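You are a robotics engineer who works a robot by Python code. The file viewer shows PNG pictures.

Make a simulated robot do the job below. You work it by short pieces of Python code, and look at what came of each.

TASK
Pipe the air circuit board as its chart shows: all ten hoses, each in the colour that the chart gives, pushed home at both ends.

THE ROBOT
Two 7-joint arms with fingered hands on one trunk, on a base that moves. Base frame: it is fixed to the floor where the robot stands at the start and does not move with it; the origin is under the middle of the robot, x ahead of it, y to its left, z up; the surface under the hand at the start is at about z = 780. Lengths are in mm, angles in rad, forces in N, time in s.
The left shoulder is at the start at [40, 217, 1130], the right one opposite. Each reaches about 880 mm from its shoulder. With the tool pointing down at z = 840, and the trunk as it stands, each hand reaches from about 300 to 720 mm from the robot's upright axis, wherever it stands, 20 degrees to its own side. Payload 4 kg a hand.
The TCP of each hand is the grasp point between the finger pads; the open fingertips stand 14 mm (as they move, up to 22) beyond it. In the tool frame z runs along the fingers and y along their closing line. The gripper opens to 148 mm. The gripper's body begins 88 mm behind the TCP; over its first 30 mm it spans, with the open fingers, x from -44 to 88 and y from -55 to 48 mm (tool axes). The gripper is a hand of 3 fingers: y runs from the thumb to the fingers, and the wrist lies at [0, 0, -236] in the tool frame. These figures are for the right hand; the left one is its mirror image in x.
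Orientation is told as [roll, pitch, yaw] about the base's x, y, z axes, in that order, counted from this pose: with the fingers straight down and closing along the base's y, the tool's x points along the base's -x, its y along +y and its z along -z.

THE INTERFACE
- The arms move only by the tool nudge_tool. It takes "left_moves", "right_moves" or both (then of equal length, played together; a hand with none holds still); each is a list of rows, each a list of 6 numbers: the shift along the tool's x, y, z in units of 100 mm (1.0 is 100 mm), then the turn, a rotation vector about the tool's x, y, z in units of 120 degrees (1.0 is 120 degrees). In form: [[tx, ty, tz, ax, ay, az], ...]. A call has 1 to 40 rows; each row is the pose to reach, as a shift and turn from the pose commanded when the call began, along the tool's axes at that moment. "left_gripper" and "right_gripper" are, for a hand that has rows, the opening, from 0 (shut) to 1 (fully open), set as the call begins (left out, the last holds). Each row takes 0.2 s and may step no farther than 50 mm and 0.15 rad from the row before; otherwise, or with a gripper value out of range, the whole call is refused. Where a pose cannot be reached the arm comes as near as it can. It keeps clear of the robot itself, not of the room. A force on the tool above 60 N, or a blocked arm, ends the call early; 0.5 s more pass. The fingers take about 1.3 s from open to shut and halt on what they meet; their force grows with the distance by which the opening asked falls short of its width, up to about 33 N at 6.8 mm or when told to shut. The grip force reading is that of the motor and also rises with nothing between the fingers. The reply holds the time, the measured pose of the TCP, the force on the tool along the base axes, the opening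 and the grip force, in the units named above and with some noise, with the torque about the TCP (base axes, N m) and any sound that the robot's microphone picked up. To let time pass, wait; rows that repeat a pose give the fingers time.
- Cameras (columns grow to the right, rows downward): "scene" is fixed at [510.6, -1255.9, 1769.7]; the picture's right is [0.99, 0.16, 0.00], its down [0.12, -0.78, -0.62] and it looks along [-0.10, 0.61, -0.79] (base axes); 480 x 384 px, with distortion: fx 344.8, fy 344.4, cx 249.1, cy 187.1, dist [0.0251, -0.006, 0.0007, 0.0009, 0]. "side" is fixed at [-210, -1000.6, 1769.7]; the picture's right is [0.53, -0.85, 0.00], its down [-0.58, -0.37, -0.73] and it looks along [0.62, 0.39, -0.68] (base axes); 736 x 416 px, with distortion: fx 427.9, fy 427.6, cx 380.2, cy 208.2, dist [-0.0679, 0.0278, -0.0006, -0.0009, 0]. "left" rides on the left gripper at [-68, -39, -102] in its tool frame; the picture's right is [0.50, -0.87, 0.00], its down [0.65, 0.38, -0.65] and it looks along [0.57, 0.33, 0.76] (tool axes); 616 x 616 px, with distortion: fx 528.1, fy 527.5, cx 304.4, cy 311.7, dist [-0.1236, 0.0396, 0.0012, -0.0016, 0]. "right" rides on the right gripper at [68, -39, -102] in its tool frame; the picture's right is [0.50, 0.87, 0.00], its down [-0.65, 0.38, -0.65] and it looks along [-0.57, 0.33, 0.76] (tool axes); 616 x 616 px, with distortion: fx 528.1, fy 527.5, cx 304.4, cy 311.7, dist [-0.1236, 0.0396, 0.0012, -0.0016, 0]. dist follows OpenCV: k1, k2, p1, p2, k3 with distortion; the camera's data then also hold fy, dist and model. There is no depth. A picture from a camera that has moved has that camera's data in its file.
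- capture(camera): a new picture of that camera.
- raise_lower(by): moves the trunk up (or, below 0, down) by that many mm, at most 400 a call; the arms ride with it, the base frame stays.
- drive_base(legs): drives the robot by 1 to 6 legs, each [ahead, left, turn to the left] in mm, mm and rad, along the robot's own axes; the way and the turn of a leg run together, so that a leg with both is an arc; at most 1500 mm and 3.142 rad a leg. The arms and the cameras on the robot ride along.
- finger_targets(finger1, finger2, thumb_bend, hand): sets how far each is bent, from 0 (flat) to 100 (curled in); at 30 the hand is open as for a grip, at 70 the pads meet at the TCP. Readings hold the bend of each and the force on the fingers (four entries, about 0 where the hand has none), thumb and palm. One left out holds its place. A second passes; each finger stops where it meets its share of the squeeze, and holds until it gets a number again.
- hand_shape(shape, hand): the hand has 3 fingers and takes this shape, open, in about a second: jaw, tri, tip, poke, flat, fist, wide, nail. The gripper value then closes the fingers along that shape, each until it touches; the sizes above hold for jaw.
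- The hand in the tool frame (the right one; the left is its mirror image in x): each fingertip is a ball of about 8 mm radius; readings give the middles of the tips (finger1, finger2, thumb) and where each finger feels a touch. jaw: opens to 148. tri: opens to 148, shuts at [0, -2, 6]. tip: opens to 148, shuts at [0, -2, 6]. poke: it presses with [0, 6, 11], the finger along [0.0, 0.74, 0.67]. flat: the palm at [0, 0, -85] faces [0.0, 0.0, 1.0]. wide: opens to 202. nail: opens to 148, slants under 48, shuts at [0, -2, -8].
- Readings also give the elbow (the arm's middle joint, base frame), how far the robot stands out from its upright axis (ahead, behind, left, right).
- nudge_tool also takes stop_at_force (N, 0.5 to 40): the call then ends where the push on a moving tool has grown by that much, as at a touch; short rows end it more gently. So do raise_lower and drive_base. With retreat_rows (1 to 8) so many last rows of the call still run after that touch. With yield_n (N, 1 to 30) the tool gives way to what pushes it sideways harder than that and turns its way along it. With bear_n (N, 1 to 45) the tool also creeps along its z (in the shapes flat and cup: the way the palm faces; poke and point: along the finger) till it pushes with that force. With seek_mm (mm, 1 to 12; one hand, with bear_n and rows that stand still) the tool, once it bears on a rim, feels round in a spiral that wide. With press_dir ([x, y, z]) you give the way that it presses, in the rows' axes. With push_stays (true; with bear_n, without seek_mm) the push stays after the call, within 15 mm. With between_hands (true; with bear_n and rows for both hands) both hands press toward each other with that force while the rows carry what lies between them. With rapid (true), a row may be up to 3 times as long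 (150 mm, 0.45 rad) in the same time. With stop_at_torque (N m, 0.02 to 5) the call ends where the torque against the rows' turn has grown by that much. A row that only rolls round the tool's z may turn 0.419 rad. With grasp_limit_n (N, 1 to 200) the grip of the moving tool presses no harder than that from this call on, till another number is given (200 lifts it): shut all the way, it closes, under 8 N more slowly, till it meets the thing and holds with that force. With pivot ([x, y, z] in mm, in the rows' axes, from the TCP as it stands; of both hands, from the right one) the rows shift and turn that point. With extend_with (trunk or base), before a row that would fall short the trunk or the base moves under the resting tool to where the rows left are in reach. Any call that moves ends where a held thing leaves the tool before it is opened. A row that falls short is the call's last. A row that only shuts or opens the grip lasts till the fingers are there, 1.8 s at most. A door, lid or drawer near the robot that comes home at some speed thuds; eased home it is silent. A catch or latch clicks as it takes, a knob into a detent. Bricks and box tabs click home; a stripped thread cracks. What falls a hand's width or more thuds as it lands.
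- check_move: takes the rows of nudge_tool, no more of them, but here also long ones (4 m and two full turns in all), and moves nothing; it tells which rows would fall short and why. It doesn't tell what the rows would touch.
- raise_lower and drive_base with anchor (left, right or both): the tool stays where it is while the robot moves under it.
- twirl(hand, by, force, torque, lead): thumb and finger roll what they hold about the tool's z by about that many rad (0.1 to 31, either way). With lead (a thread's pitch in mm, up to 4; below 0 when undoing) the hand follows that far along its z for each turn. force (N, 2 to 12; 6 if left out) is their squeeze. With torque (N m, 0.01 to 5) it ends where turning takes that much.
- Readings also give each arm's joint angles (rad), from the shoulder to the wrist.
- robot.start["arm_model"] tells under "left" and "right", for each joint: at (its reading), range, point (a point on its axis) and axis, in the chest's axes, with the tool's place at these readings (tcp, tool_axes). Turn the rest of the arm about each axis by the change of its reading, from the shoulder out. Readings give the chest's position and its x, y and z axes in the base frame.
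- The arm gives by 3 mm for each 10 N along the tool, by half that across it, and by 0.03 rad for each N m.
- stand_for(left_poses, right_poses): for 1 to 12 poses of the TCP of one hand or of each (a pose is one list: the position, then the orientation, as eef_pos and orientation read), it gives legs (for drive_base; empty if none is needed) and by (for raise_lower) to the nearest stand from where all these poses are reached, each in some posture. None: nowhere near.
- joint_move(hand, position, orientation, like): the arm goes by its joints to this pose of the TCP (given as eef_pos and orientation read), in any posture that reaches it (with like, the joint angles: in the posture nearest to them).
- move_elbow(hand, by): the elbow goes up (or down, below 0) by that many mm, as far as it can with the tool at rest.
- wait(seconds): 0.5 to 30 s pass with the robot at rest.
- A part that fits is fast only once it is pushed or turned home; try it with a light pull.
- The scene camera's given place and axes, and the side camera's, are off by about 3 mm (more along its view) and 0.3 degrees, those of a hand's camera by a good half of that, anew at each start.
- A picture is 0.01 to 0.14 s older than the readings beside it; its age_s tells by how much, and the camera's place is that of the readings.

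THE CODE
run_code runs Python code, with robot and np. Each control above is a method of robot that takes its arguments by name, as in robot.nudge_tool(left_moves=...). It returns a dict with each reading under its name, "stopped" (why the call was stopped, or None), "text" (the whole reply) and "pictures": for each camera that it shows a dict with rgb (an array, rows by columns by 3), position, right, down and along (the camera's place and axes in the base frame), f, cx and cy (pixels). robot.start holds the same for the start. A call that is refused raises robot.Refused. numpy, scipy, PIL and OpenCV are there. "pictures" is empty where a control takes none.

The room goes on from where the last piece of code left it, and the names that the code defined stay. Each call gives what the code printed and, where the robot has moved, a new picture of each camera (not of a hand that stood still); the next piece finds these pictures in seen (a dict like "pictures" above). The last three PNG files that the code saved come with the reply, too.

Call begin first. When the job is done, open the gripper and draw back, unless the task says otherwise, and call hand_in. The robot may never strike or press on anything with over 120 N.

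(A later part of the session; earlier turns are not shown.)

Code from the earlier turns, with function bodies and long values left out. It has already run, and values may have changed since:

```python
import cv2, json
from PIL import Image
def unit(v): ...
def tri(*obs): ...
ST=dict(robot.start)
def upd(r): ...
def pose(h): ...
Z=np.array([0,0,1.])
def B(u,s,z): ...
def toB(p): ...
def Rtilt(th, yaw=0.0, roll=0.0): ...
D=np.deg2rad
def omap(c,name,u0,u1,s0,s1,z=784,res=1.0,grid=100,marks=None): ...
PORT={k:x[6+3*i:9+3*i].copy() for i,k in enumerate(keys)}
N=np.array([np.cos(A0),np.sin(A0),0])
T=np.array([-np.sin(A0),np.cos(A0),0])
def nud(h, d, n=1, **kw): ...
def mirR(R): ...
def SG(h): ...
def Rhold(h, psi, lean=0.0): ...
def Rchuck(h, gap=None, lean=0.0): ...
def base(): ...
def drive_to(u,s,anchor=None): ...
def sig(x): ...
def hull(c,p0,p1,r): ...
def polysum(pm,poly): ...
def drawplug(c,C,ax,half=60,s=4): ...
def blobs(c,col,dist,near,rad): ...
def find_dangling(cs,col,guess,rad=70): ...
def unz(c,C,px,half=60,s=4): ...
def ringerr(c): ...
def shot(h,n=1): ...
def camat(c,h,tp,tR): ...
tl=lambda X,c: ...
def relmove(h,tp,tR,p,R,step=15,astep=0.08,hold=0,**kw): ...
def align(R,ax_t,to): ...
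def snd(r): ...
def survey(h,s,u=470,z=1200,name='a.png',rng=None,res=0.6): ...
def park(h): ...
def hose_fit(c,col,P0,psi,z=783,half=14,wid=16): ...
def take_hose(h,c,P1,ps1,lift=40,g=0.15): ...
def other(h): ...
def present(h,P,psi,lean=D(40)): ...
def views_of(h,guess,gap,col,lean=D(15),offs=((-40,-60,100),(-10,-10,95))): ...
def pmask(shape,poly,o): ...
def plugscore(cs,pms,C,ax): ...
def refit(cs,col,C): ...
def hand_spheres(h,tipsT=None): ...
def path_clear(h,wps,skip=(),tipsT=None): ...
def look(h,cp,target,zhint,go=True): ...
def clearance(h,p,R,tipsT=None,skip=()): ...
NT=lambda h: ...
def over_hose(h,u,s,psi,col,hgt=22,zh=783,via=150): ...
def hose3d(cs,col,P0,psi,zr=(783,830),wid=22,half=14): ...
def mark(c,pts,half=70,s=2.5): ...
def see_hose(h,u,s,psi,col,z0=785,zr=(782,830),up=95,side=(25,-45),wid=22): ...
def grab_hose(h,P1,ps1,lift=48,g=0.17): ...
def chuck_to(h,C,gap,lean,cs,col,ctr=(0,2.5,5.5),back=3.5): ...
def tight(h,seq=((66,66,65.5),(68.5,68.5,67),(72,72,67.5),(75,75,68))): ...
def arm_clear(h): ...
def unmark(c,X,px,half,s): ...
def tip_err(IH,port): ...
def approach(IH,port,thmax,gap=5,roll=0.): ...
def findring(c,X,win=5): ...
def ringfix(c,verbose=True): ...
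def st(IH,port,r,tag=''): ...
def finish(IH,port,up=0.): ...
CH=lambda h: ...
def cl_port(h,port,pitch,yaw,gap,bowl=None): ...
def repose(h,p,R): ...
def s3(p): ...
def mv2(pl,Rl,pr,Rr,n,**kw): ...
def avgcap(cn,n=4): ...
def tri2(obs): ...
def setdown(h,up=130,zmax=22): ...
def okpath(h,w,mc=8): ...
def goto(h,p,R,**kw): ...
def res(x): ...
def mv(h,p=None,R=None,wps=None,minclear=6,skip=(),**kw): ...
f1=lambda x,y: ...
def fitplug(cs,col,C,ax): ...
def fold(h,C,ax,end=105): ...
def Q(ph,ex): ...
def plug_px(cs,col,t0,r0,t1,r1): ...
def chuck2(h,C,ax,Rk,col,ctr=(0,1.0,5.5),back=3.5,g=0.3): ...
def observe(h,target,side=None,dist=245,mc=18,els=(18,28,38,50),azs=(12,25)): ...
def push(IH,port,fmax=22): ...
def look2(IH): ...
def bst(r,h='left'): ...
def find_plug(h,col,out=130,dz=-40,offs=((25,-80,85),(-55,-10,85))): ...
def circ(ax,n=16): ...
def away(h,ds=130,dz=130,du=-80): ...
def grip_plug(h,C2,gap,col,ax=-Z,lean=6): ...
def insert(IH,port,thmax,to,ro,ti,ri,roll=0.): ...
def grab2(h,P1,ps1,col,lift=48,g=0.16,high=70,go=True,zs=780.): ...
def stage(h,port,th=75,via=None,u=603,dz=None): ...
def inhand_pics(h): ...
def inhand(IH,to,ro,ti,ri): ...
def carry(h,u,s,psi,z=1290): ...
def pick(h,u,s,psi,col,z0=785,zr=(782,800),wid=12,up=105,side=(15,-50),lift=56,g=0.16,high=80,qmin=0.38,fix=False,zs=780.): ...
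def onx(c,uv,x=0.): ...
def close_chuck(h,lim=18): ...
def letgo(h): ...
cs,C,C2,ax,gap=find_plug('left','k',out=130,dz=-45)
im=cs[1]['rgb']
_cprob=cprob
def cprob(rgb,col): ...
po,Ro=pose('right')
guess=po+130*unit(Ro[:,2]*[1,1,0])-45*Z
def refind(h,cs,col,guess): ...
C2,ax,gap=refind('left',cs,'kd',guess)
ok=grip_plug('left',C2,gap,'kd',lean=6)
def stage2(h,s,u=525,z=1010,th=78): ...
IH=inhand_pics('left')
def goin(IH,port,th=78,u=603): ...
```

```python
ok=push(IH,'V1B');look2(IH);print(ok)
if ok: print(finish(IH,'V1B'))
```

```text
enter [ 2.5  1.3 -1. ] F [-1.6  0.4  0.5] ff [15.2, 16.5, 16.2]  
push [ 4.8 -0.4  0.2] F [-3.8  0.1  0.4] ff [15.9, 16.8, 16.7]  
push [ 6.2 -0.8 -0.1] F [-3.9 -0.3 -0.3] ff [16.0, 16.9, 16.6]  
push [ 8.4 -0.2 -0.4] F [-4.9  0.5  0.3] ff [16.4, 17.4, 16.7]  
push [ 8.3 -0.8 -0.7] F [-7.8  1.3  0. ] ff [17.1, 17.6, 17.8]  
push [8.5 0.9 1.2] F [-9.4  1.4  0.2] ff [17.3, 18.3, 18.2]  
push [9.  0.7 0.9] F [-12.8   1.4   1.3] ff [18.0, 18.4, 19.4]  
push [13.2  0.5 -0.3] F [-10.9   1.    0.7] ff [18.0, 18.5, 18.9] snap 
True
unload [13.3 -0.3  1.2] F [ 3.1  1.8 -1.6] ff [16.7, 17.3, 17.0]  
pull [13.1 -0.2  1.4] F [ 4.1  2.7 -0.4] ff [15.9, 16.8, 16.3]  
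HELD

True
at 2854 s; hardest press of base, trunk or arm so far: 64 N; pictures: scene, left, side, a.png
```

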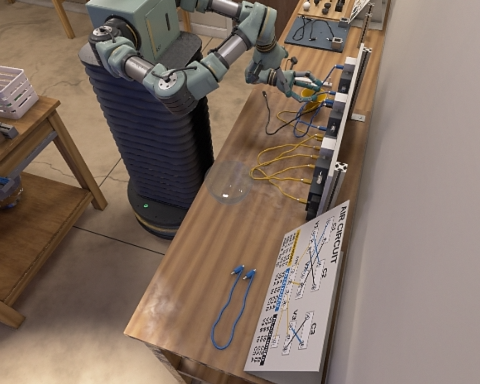

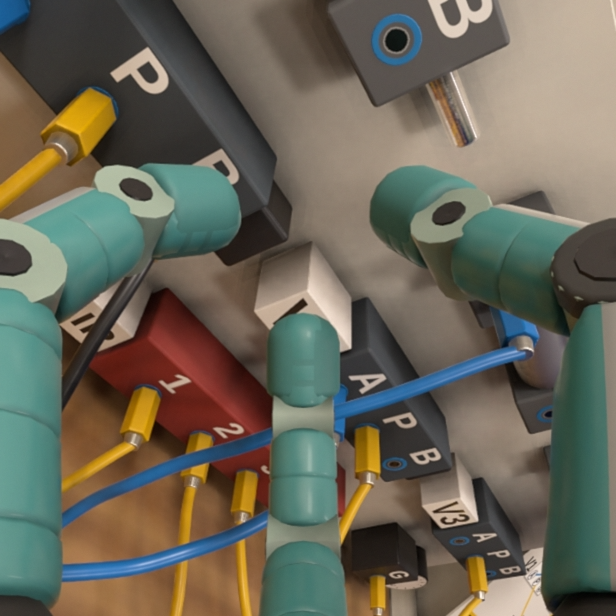

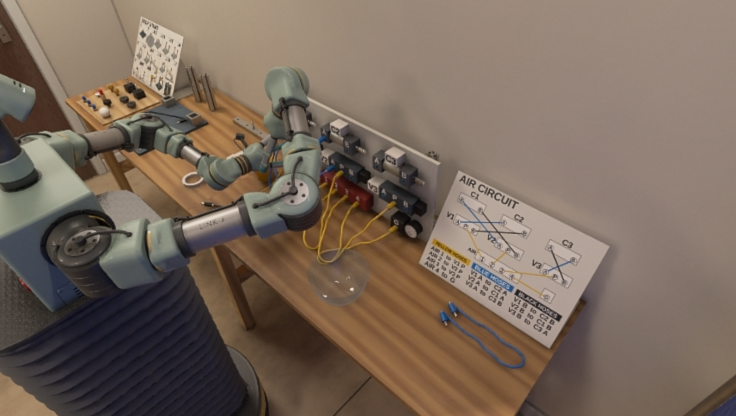

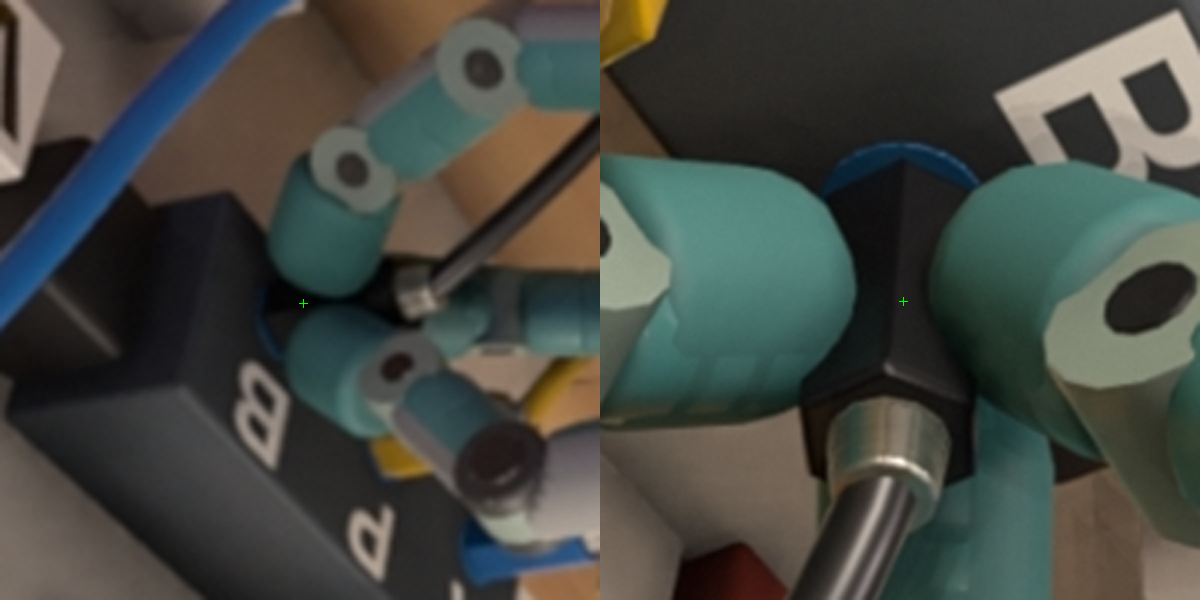

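```python
p,R=pose('left');mv('left',p-80*N+20*Z,R)
mv('left',B(480,20,1090),Rtilt(D(45)))
c=survey('left',-30,u=470,z=1230,rng=(-400,250),res=0.6,name='b.png')
goto('left',B(380,260,1150),Rhold('left',D(-40),D(15)))
goto('right',B(400,-260,1140),Rhold('right',D(60),D(15)))
drive_to(-62,690)
c=survey('right',690,u=450,z=1200,rng=(520,950),res=0.5,name=None)
omap(c,'a.png',290,700,520,950,z=795,res=0.5,grid=50)
```

```text
base (array([-65.118, 693.805]), np.float64(0.004545802772877194)) None
at 2881 s; hardest press of base, trunk or arm so far: 64 N; pictures: scene, right, left, side, b.png, a.png
```

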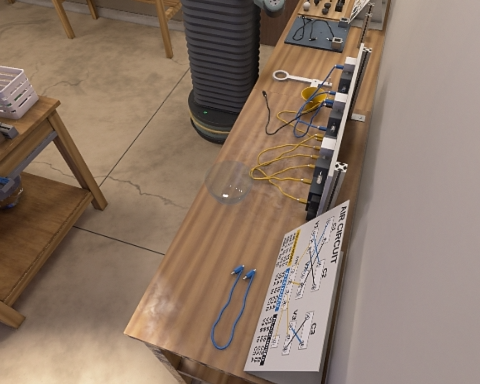

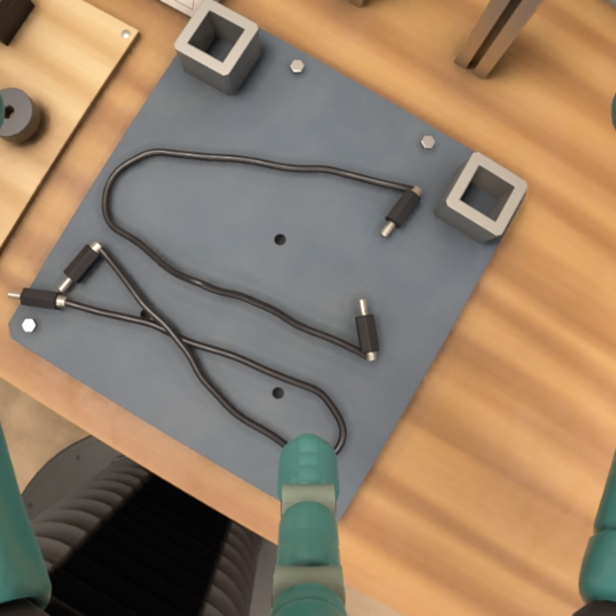

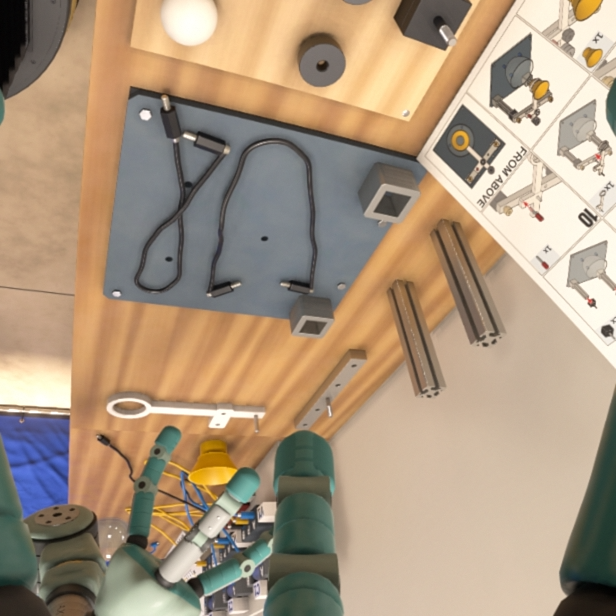

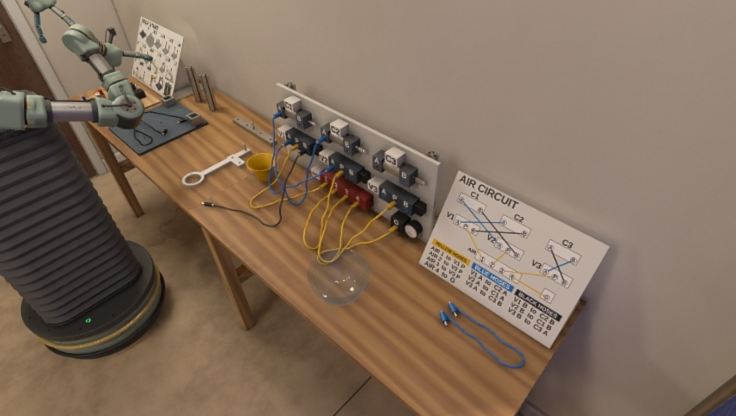

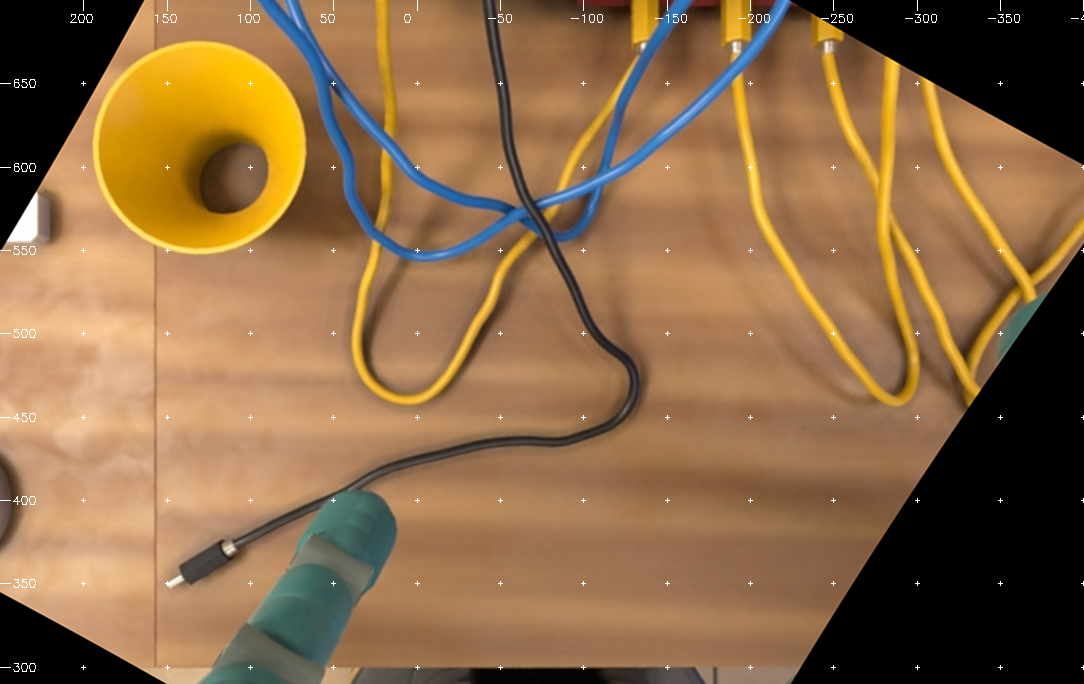

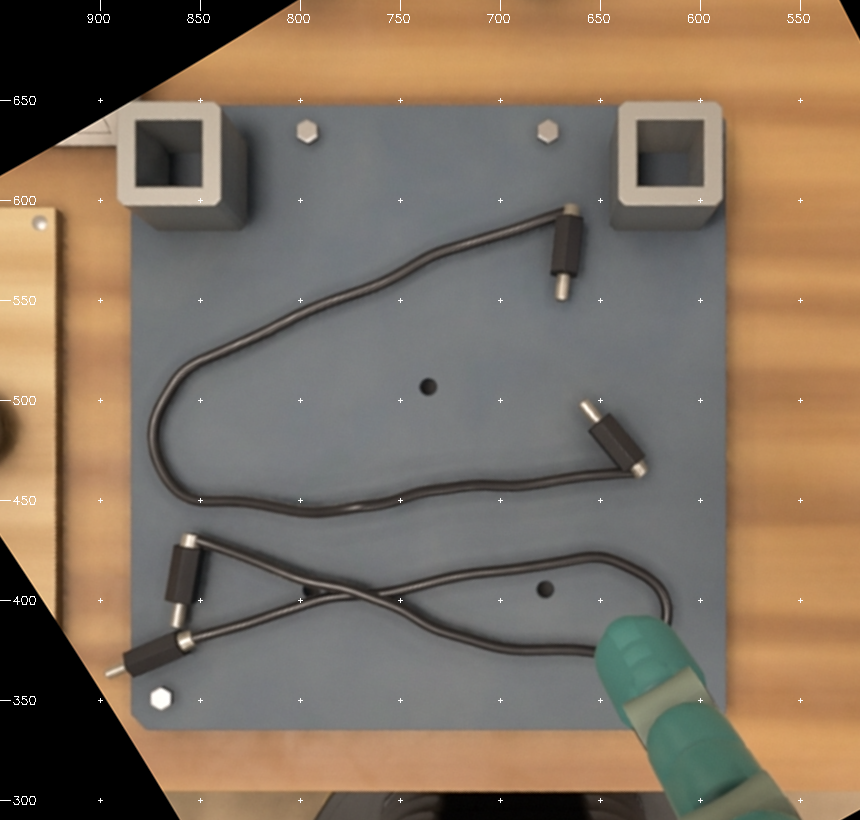

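```python
ok=pick('right',378,709,76,'kp',z0=796,zr=(793,808),wid=8,up=115,lift=56,zs=792.);print(ok);arm_clear('right')
```

```text
hose [378.9 708.8 789.3] psi 75 pitch -4 q 0.36
poor fit
False
wrist [ 394.  667. 1148.] elbow [ 328.  395. 1128.] {'table': 293, 'funnel': 373, 'bowl': 770, 'post1': 304, 'post2': 337, 'sock1': 320, 'sock2': 359} [1.379, 0.323, -1.452, 1.792, 2.091, -2.049, -0.757]
at 2890 s; hardest press of base, trunk or arm so far: 64 N; pictures: scene, right, side, a.png
```

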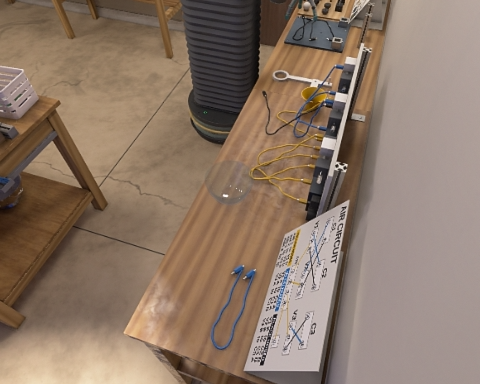

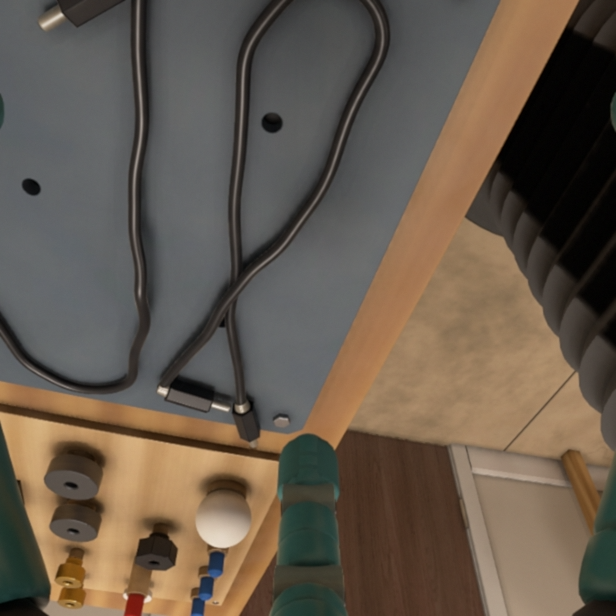

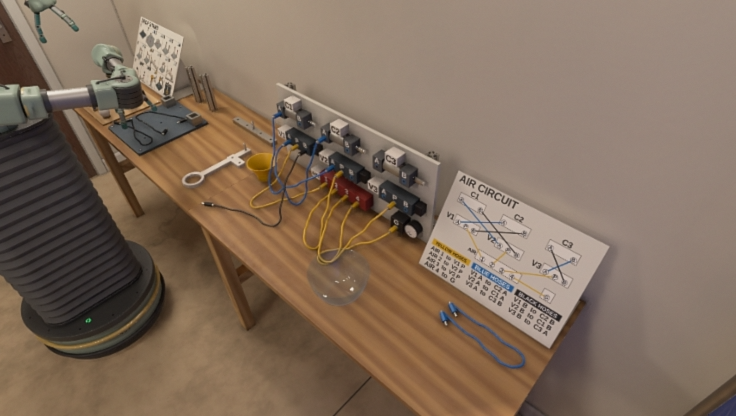

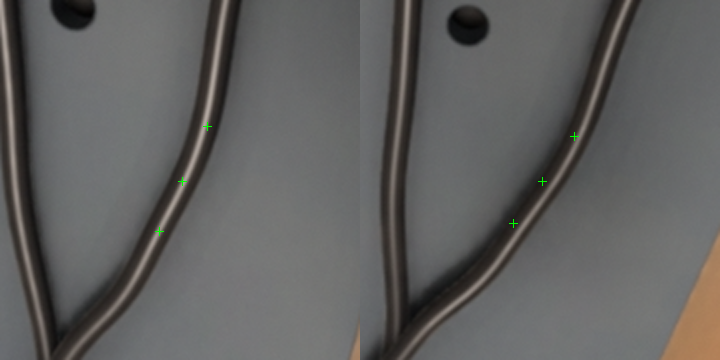

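```python
_cprob2=cprob
def cprob(rgb,col):
    if col!='kr': return _cprob2(rgb,col)
    g=cv2.GaussianBlur(rgb.max(2),(0,0),0.7)
    bg=cv2.medianBlur(g,71).astype(np.float32)+1
    go=cv2.morphologyEx(g,cv2.MORPH_OPEN,cv2.getStructuringElement(cv2.MORPH_ELLIPSE,(11,11))).astype(np.float32)
    return sig((0.70-go/bg)*25)
c=shot('right');Image.fromarray((cprob(c['rgb'],'kr')*255).astype(np.uint8)).save('c.png')
P1,ps1,pit,q=see_hose('right',378,709,D(76),'kr',z0=796,zr=(793,808),wid=8,up=115,side=(15,-50))
```

```text
hose [380.2 708.5 795.5] psi 74 pitch 0 q 0.57
at 2893 s; hardest press of base, trunk or arm so far: 64 N; pictures: scene, side, c.png, a.png
```

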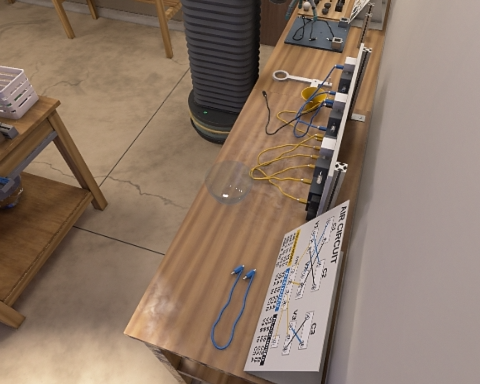

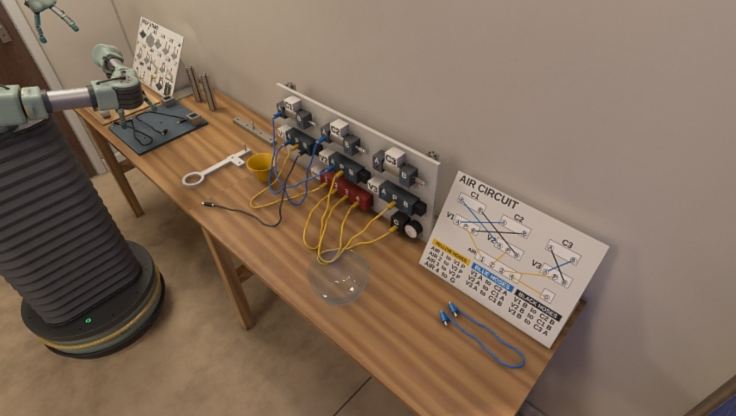

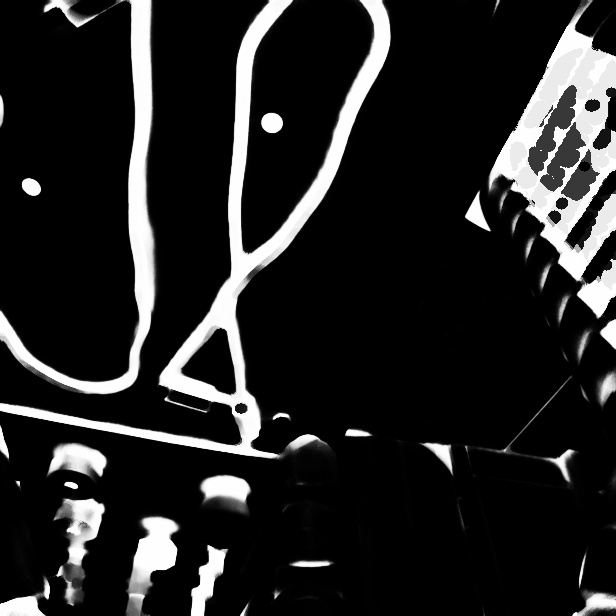

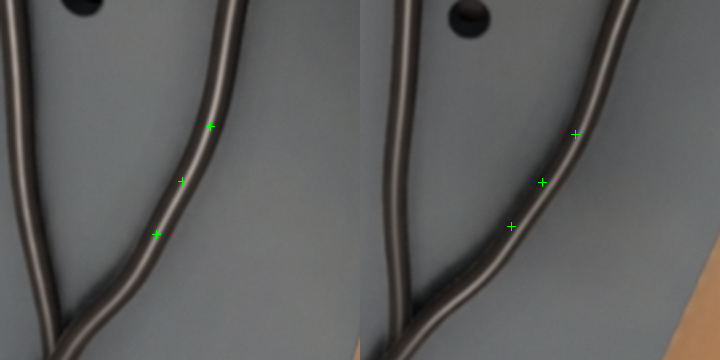

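```python
ok=grab2('right',P1,ps1,'kr',lift=56,g=0.16,high=80,zs=792.);print(ok)
```

```text
fine [ 1.5 -0.4 -0. ] 0.64 
shut w 4.4 [73.0, 74.0, 62.0] z 792.3
lifted w 3.7 [73.0, 74.0, 62.0] None [] HELD
True
at 2906 s; hardest press of base, trunk or arm so far: 64 N; pictures: scene, right, side, b.png
```

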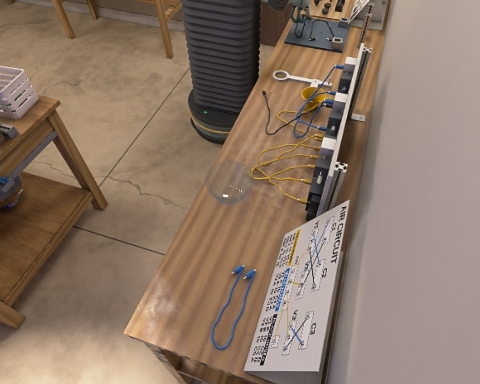

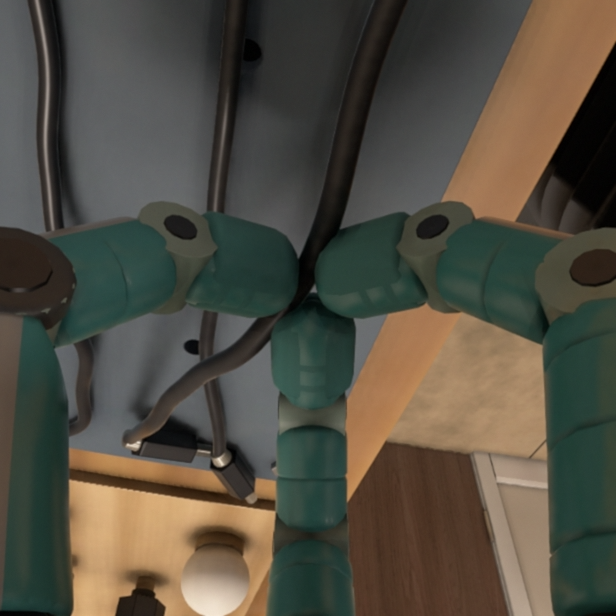

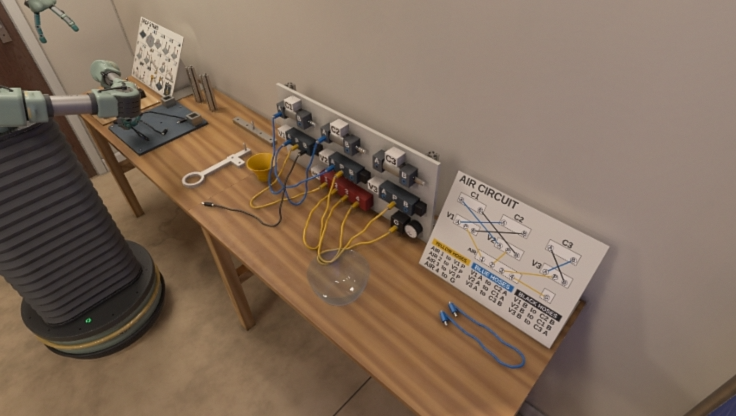

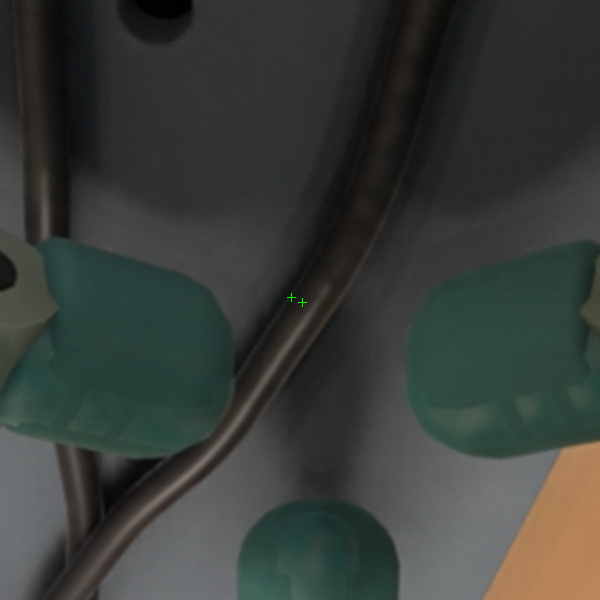

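```python
carry('right',420,660,80,z=1290)
print(toB(pose('left')[0]))
drive_to(-62,-320)
mv('left',B(400,170,1250),Rchuck('left',D(-100),D(15)))
w=[(B(385,-130,1290),Rhold('right',D(85),D(35)))]
mv('right',wps=w,step=15,astep=0.06)
upd(robot.wait(seconds=1))
```

```text
carry [ 419.  659. 1291.] [57.3, 697.5, 1331.6] [73.0, 75.0, 62.0]
[ 382.427 1069.293 1283.8  ]
base (array([ -59.274, -312.145]), np.float64(0.008545802772877198)) None
at 2928 s; hardest press of base, trunk or arm so far: 64 N; pictures: scene, right, left, side
```

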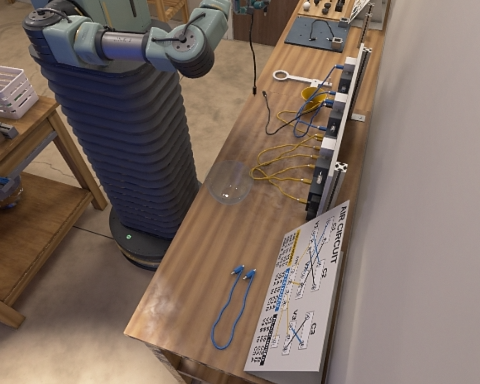

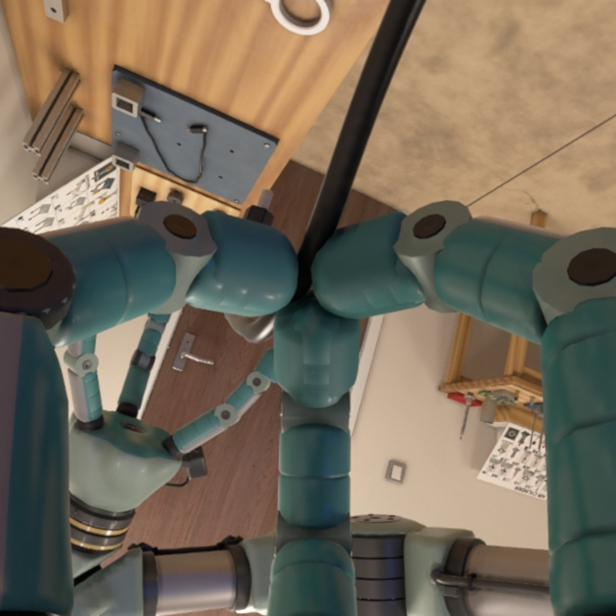

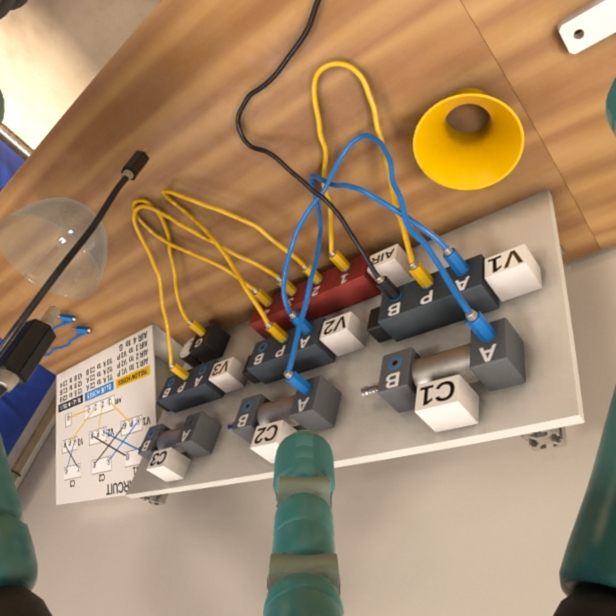

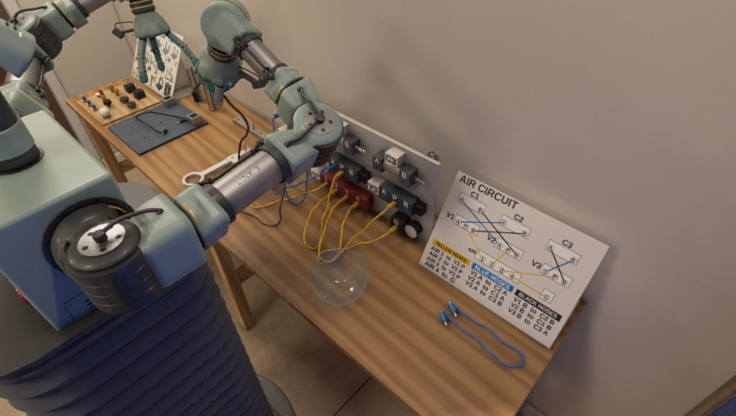

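```python
X,e=tri((seen['scene'],(254,97)),(shot('left'),(143,154)));print(toB(X),e)
upd(robot.raise_lower(by=float(1200-ST['chest position'][2])))
Xb=toB(X);du=np.clip(370-Xb[0],-40,40);ds=np.clip(-115-Xb[1],-40,40)
mv('right',B(385+du,-130+ds,1290-(Xb[2]-790)),Rhold('right',D(85),D(35)),step=12)
mv('left',B(430,110,1110),Rchuck('left',D(-100),D(15)))
present('right',B(405,-285,1000),D(85))
upd(robot.wait(seconds=1))
cs,C,C2,ax,gap=find_plug('left','kd',out=135,dz=-55)
```

```text
[ 387.746 -121.651  944.391] [1.49, 1.49]
plug [ 402.5 -148.9  945.6] q 0.73
free fit [ 402.4 -148.8  945.8] [ 0.021 -0.016 -1.   ] 0.73 gap -90 out 135
at 2944 s; hardest press of base, trunk or arm so far: 64 N; pictures: scene, right, left, side, a.png
```

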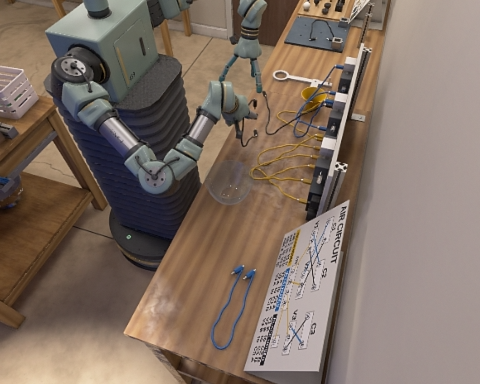

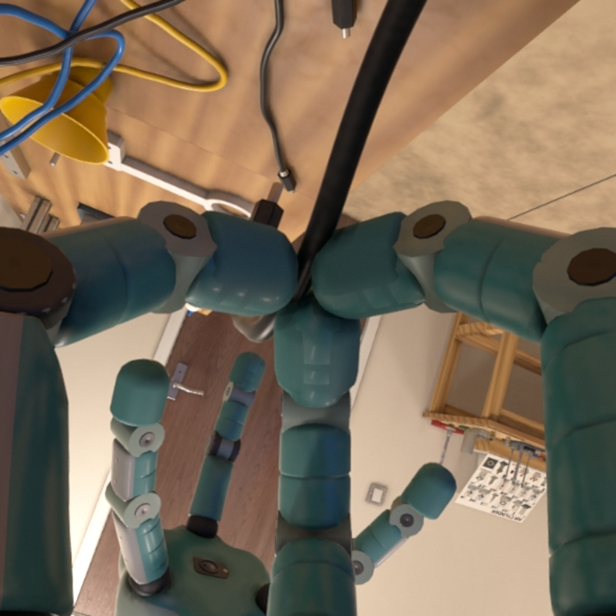

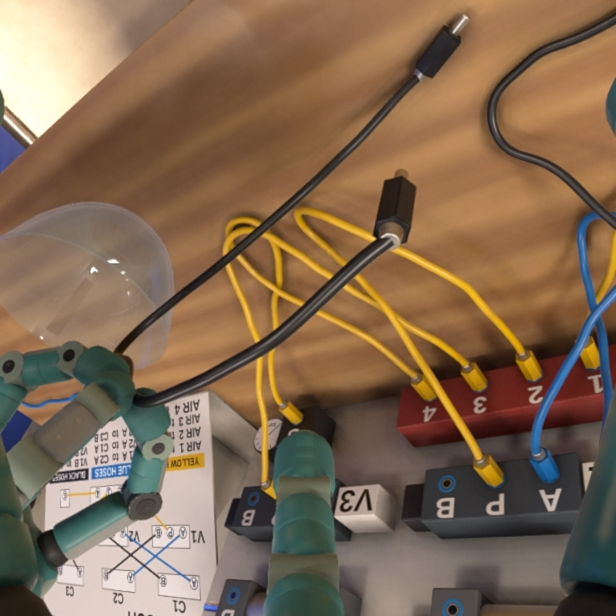

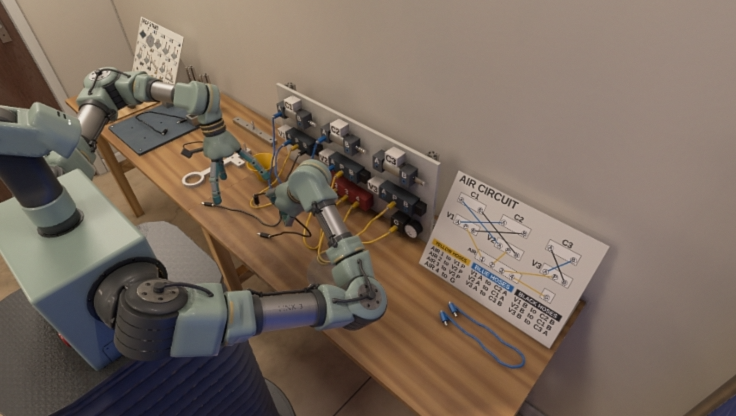

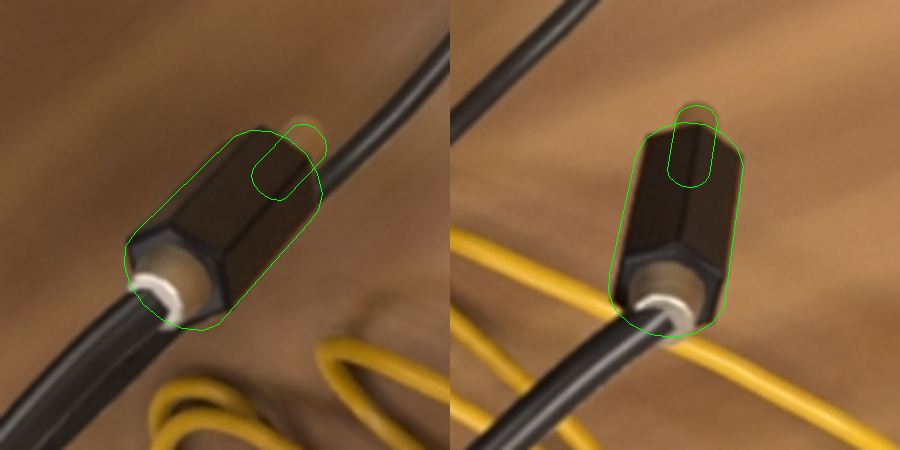

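```python
ok=grip_plug('left',C2,gap,'kd',lean=6);print(ok)
assert ok
mv('right',B(430,-540,1120),Rhold('right',D(85),D(20)))
p,R=pose('left');mv('left',B(470,-220,1000),R,step=15)
stage('left','V2B',th=75,via=-256)
observe('right',pose('left')[0]+10*N,els=(24,34,45))
IH=inhand_pics('left')
```

```text
near shift [-0.2  0.8] 0.84
4 [3.6, 3.7, 0.0, 0.0, 3.3, 0.0] 11.1
[15.3, 14.9, 0.1, 0.0, 15.0, 0.0] [[-10.0, 4.8, 5.3], [12.0, 6.3, 5.2], [-0.1, -10.9, 4.4]] 11.9
held 11.9 [15.2, 15.0, 0.0, 0.1, 15.1, 0.0]
True
wrist [ 376. -256. 1003.] elbow [ 307.   10. 1068.] {'table': 178, 'funnel': 259, 'bowl': 141, 'post1': 722, 'post2': 843, 'sock1': 628, 'sock2': 842} [1.185, 0.361, -1.695, 1.74, 0.325, -1.663, -0.923]
observer el 24 az 12 [ 591. -363.  982.]
wrist [ 570. -460. 1195.] elbow [ 336. -609. 1135.] {'table': 300, 'funnel': 561, 'bowl': 217, 'post1': 1105, 'post2': 1242, 'sock1': 1055, 'sock2': 1287} [1.335, 0.307, -1.056, 1.098, 1.984, -1.801, -1.136]
at 2980 s; hardest press of base, trunk or arm so far: 64 N; pictures: scene, right, left, side, c.png, b.png, a.png
```

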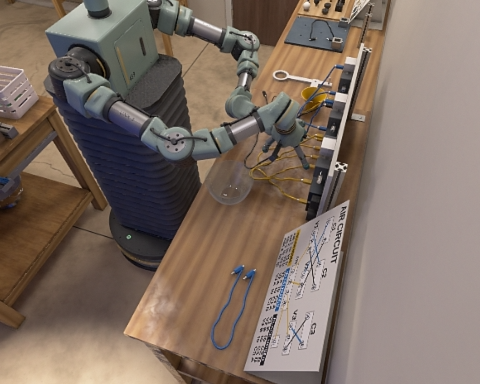

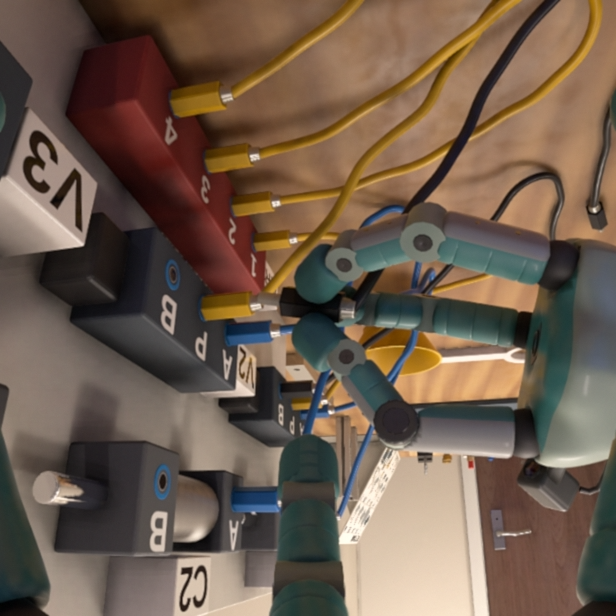

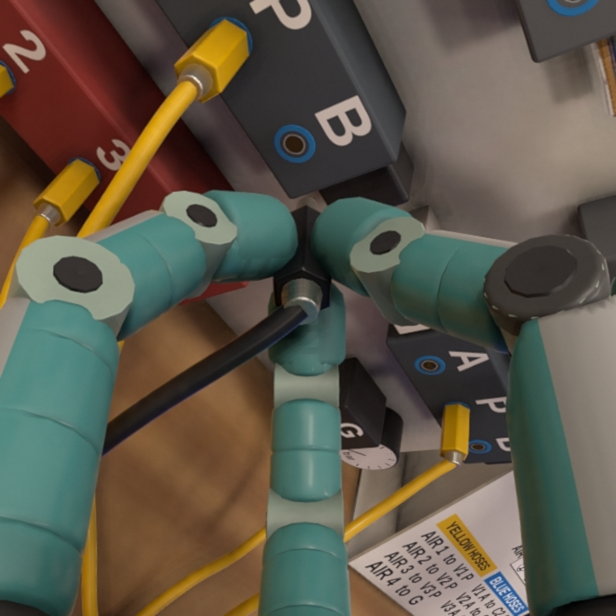

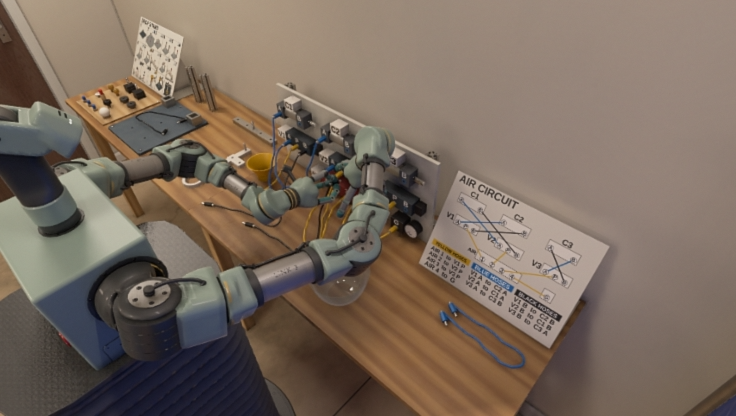

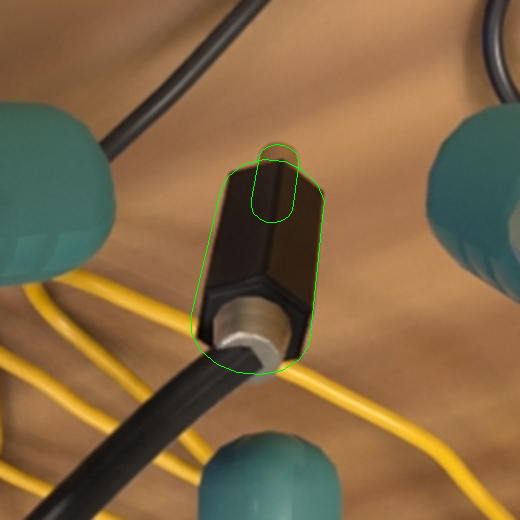

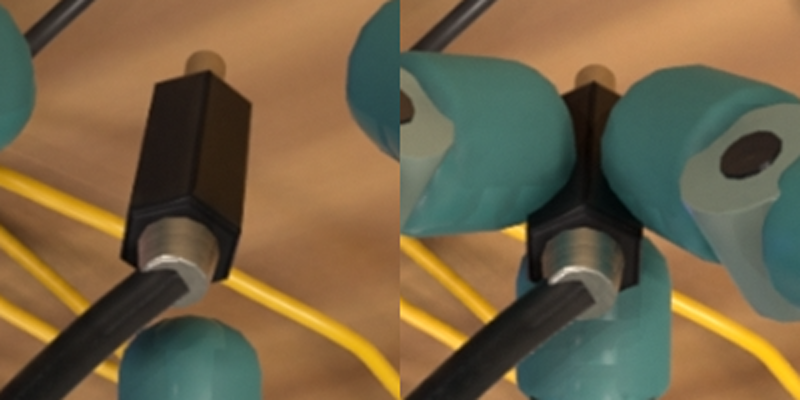

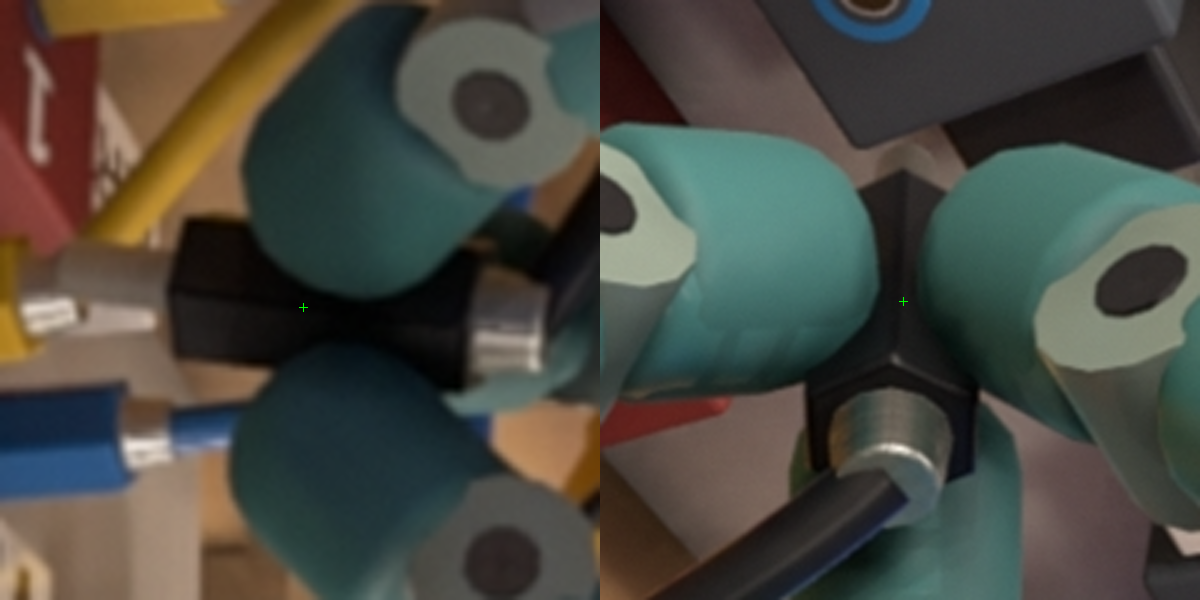

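```python
ok=insert(IH,'V2B',86,(60,271),(547,328),(904,168),(888,485));print(ok)
```

```text
right ['C2B', 'V2B'] shift [ 0.1  0.3 -0.1] rms 0.17
  left ['V2B', 'V3A', 'V3B'] shift [ 1.3 -1.8 -0.3] rms 0.36
tip [-0.4 -0.6 34.9] rear [ -0.5   1.1 -11.9] len 46.8 err 0.27 0.21 ax [ 0.002 -0.037  0.999]
plug pitch down 1.9 clear ('plugs', 16.3) ('plugs', 7.4)
  left ['V3A'] shift [-0.1  0.1 -1.6] rms 0.14
tip-port [-5.5  0.8  1.2]
  left ['V2B', 'V3A'] shift [ 1.2 -2.2 -1.1] rms 0.39
tip-port [-4.  -2.1 -0.4]
wrist [ 408. -256.  934.] elbow [ 304.  -20. 1047.] {'table': 109, 'funnel': 250, 'bowl': 98, 'post1': 748, 'post2': 870, 'sock1': 649, 'sock2': 865} [1.129, 0.278, -1.78, 1.443, -0.009, -1.513, -0.773]
misaligned
False
at 2985 s; hardest press of base, trunk or arm so far: 64 N; pictures: scene, left, side, a.png
```

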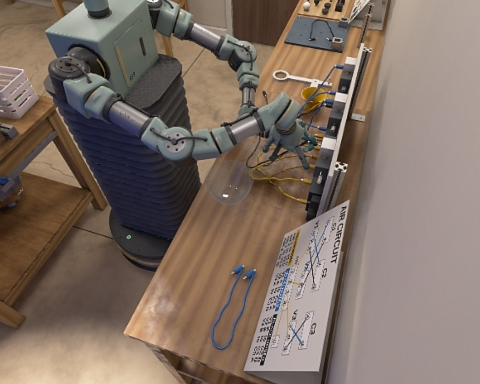

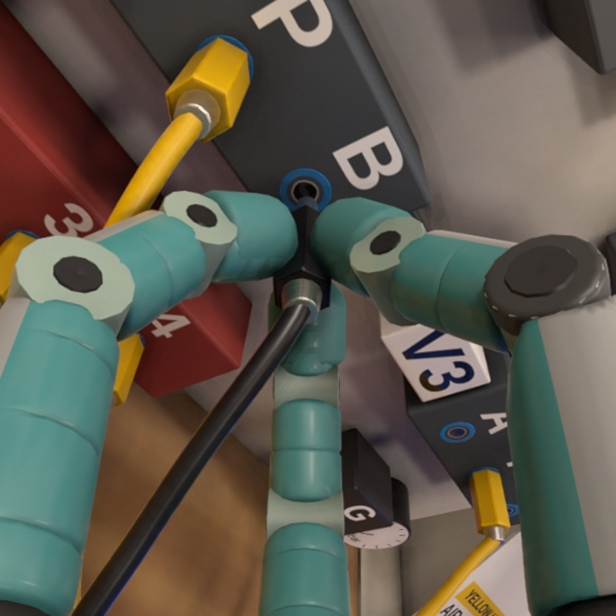

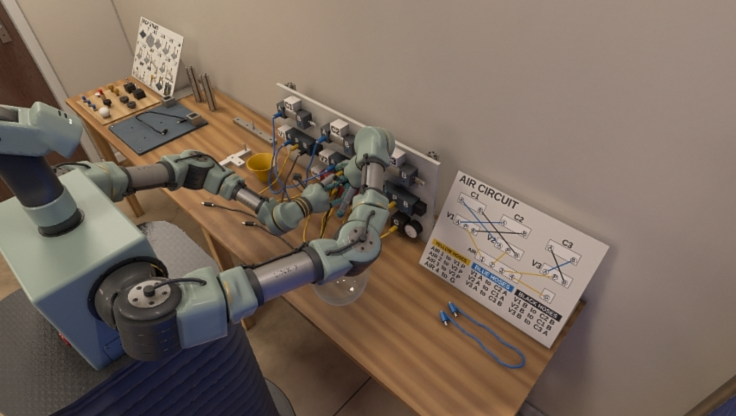

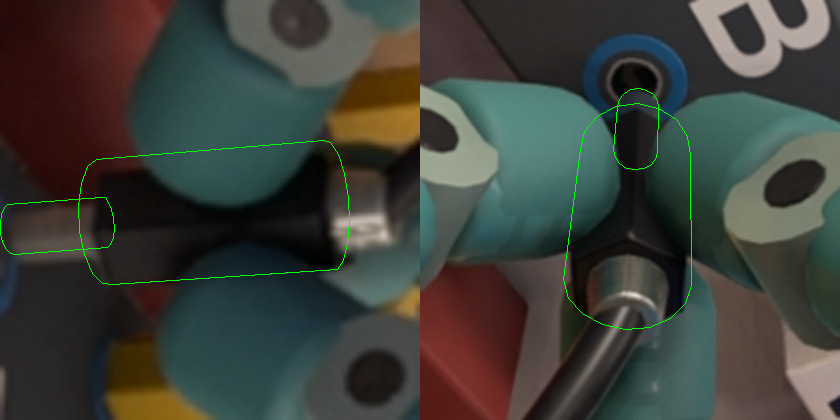

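```python
def gapview(h,port):
    co=shot(other(h));ci=shot(h);Cn=PORT[port]-4*N
    Image.fromarray(np.hstack([mark(co,[Cn],50,6)[:600,:600],mark(ci,[Cn],75,4)[:600,:600]])).save('a.png')
    return co,ci,Cn
GV=gapview('left','V2B')
```

```text
at 2985 s; hardest press of base, trunk or arm so far: 64 N; pictures: a.png
```

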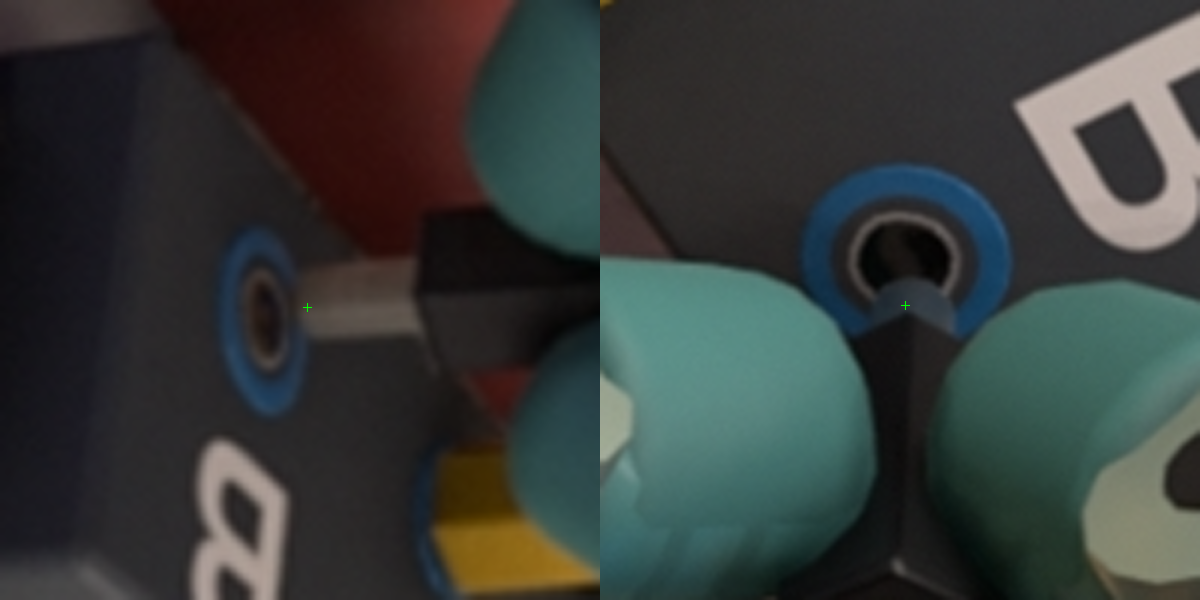

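```python
def gapmeas(GV,po,to,pi,ti):
    co,ci,Cn=GV;f=lambda p:(p[0]-600,p[1])
    Pp,e1=tri((co,unmark(co,Cn,po,50,6)),(ci,unmark(ci,Cn,f(pi),75,4)))
    Tp,e2=tri((co,unmark(co,Cn,to,50,6)),(ci,unmark(ci,Cn,f(ti),75,4)))
    e=toB(Tp)-toB(Pp);print('tip-port direct',e.round(1),e1,e2);return e
e=gapmeas(GV,(264,321),(297,302),(906,259),(912,311))
```

```text
tip-port direct [-4.  -2.1 -0.4] [0.1, 0.1] [0.03, 0.03]
at 2985 s; hardest press of base, trunk or arm so far: 64 N; pictures: none, as the robot has not moved
```

```python
nud('left',-e[1]*T-e[2]*Z,1);upd(robot.wait(seconds=0.5))
c,e2=tip_err(IH,'V2B')
IH['e']=np.array([e[0],0,0.])
GV=gapview('left','V2B')
if np.hypot(e2[1],e2[2])<1.3:
    ok=push(IH,'V2B');look2(IH);print(ok)
    if ok: away('right');print(finish(IH,'V2B'))
```

```text
left ['V3A'] shift [ 0.4  0.4 -0.9] rms 0.14
tip-port [-4.8  2.2  0.7]
at 2986 s; hardest press of base, trunk or arm so far: 64 N; pictures: scene, side, a.png
```

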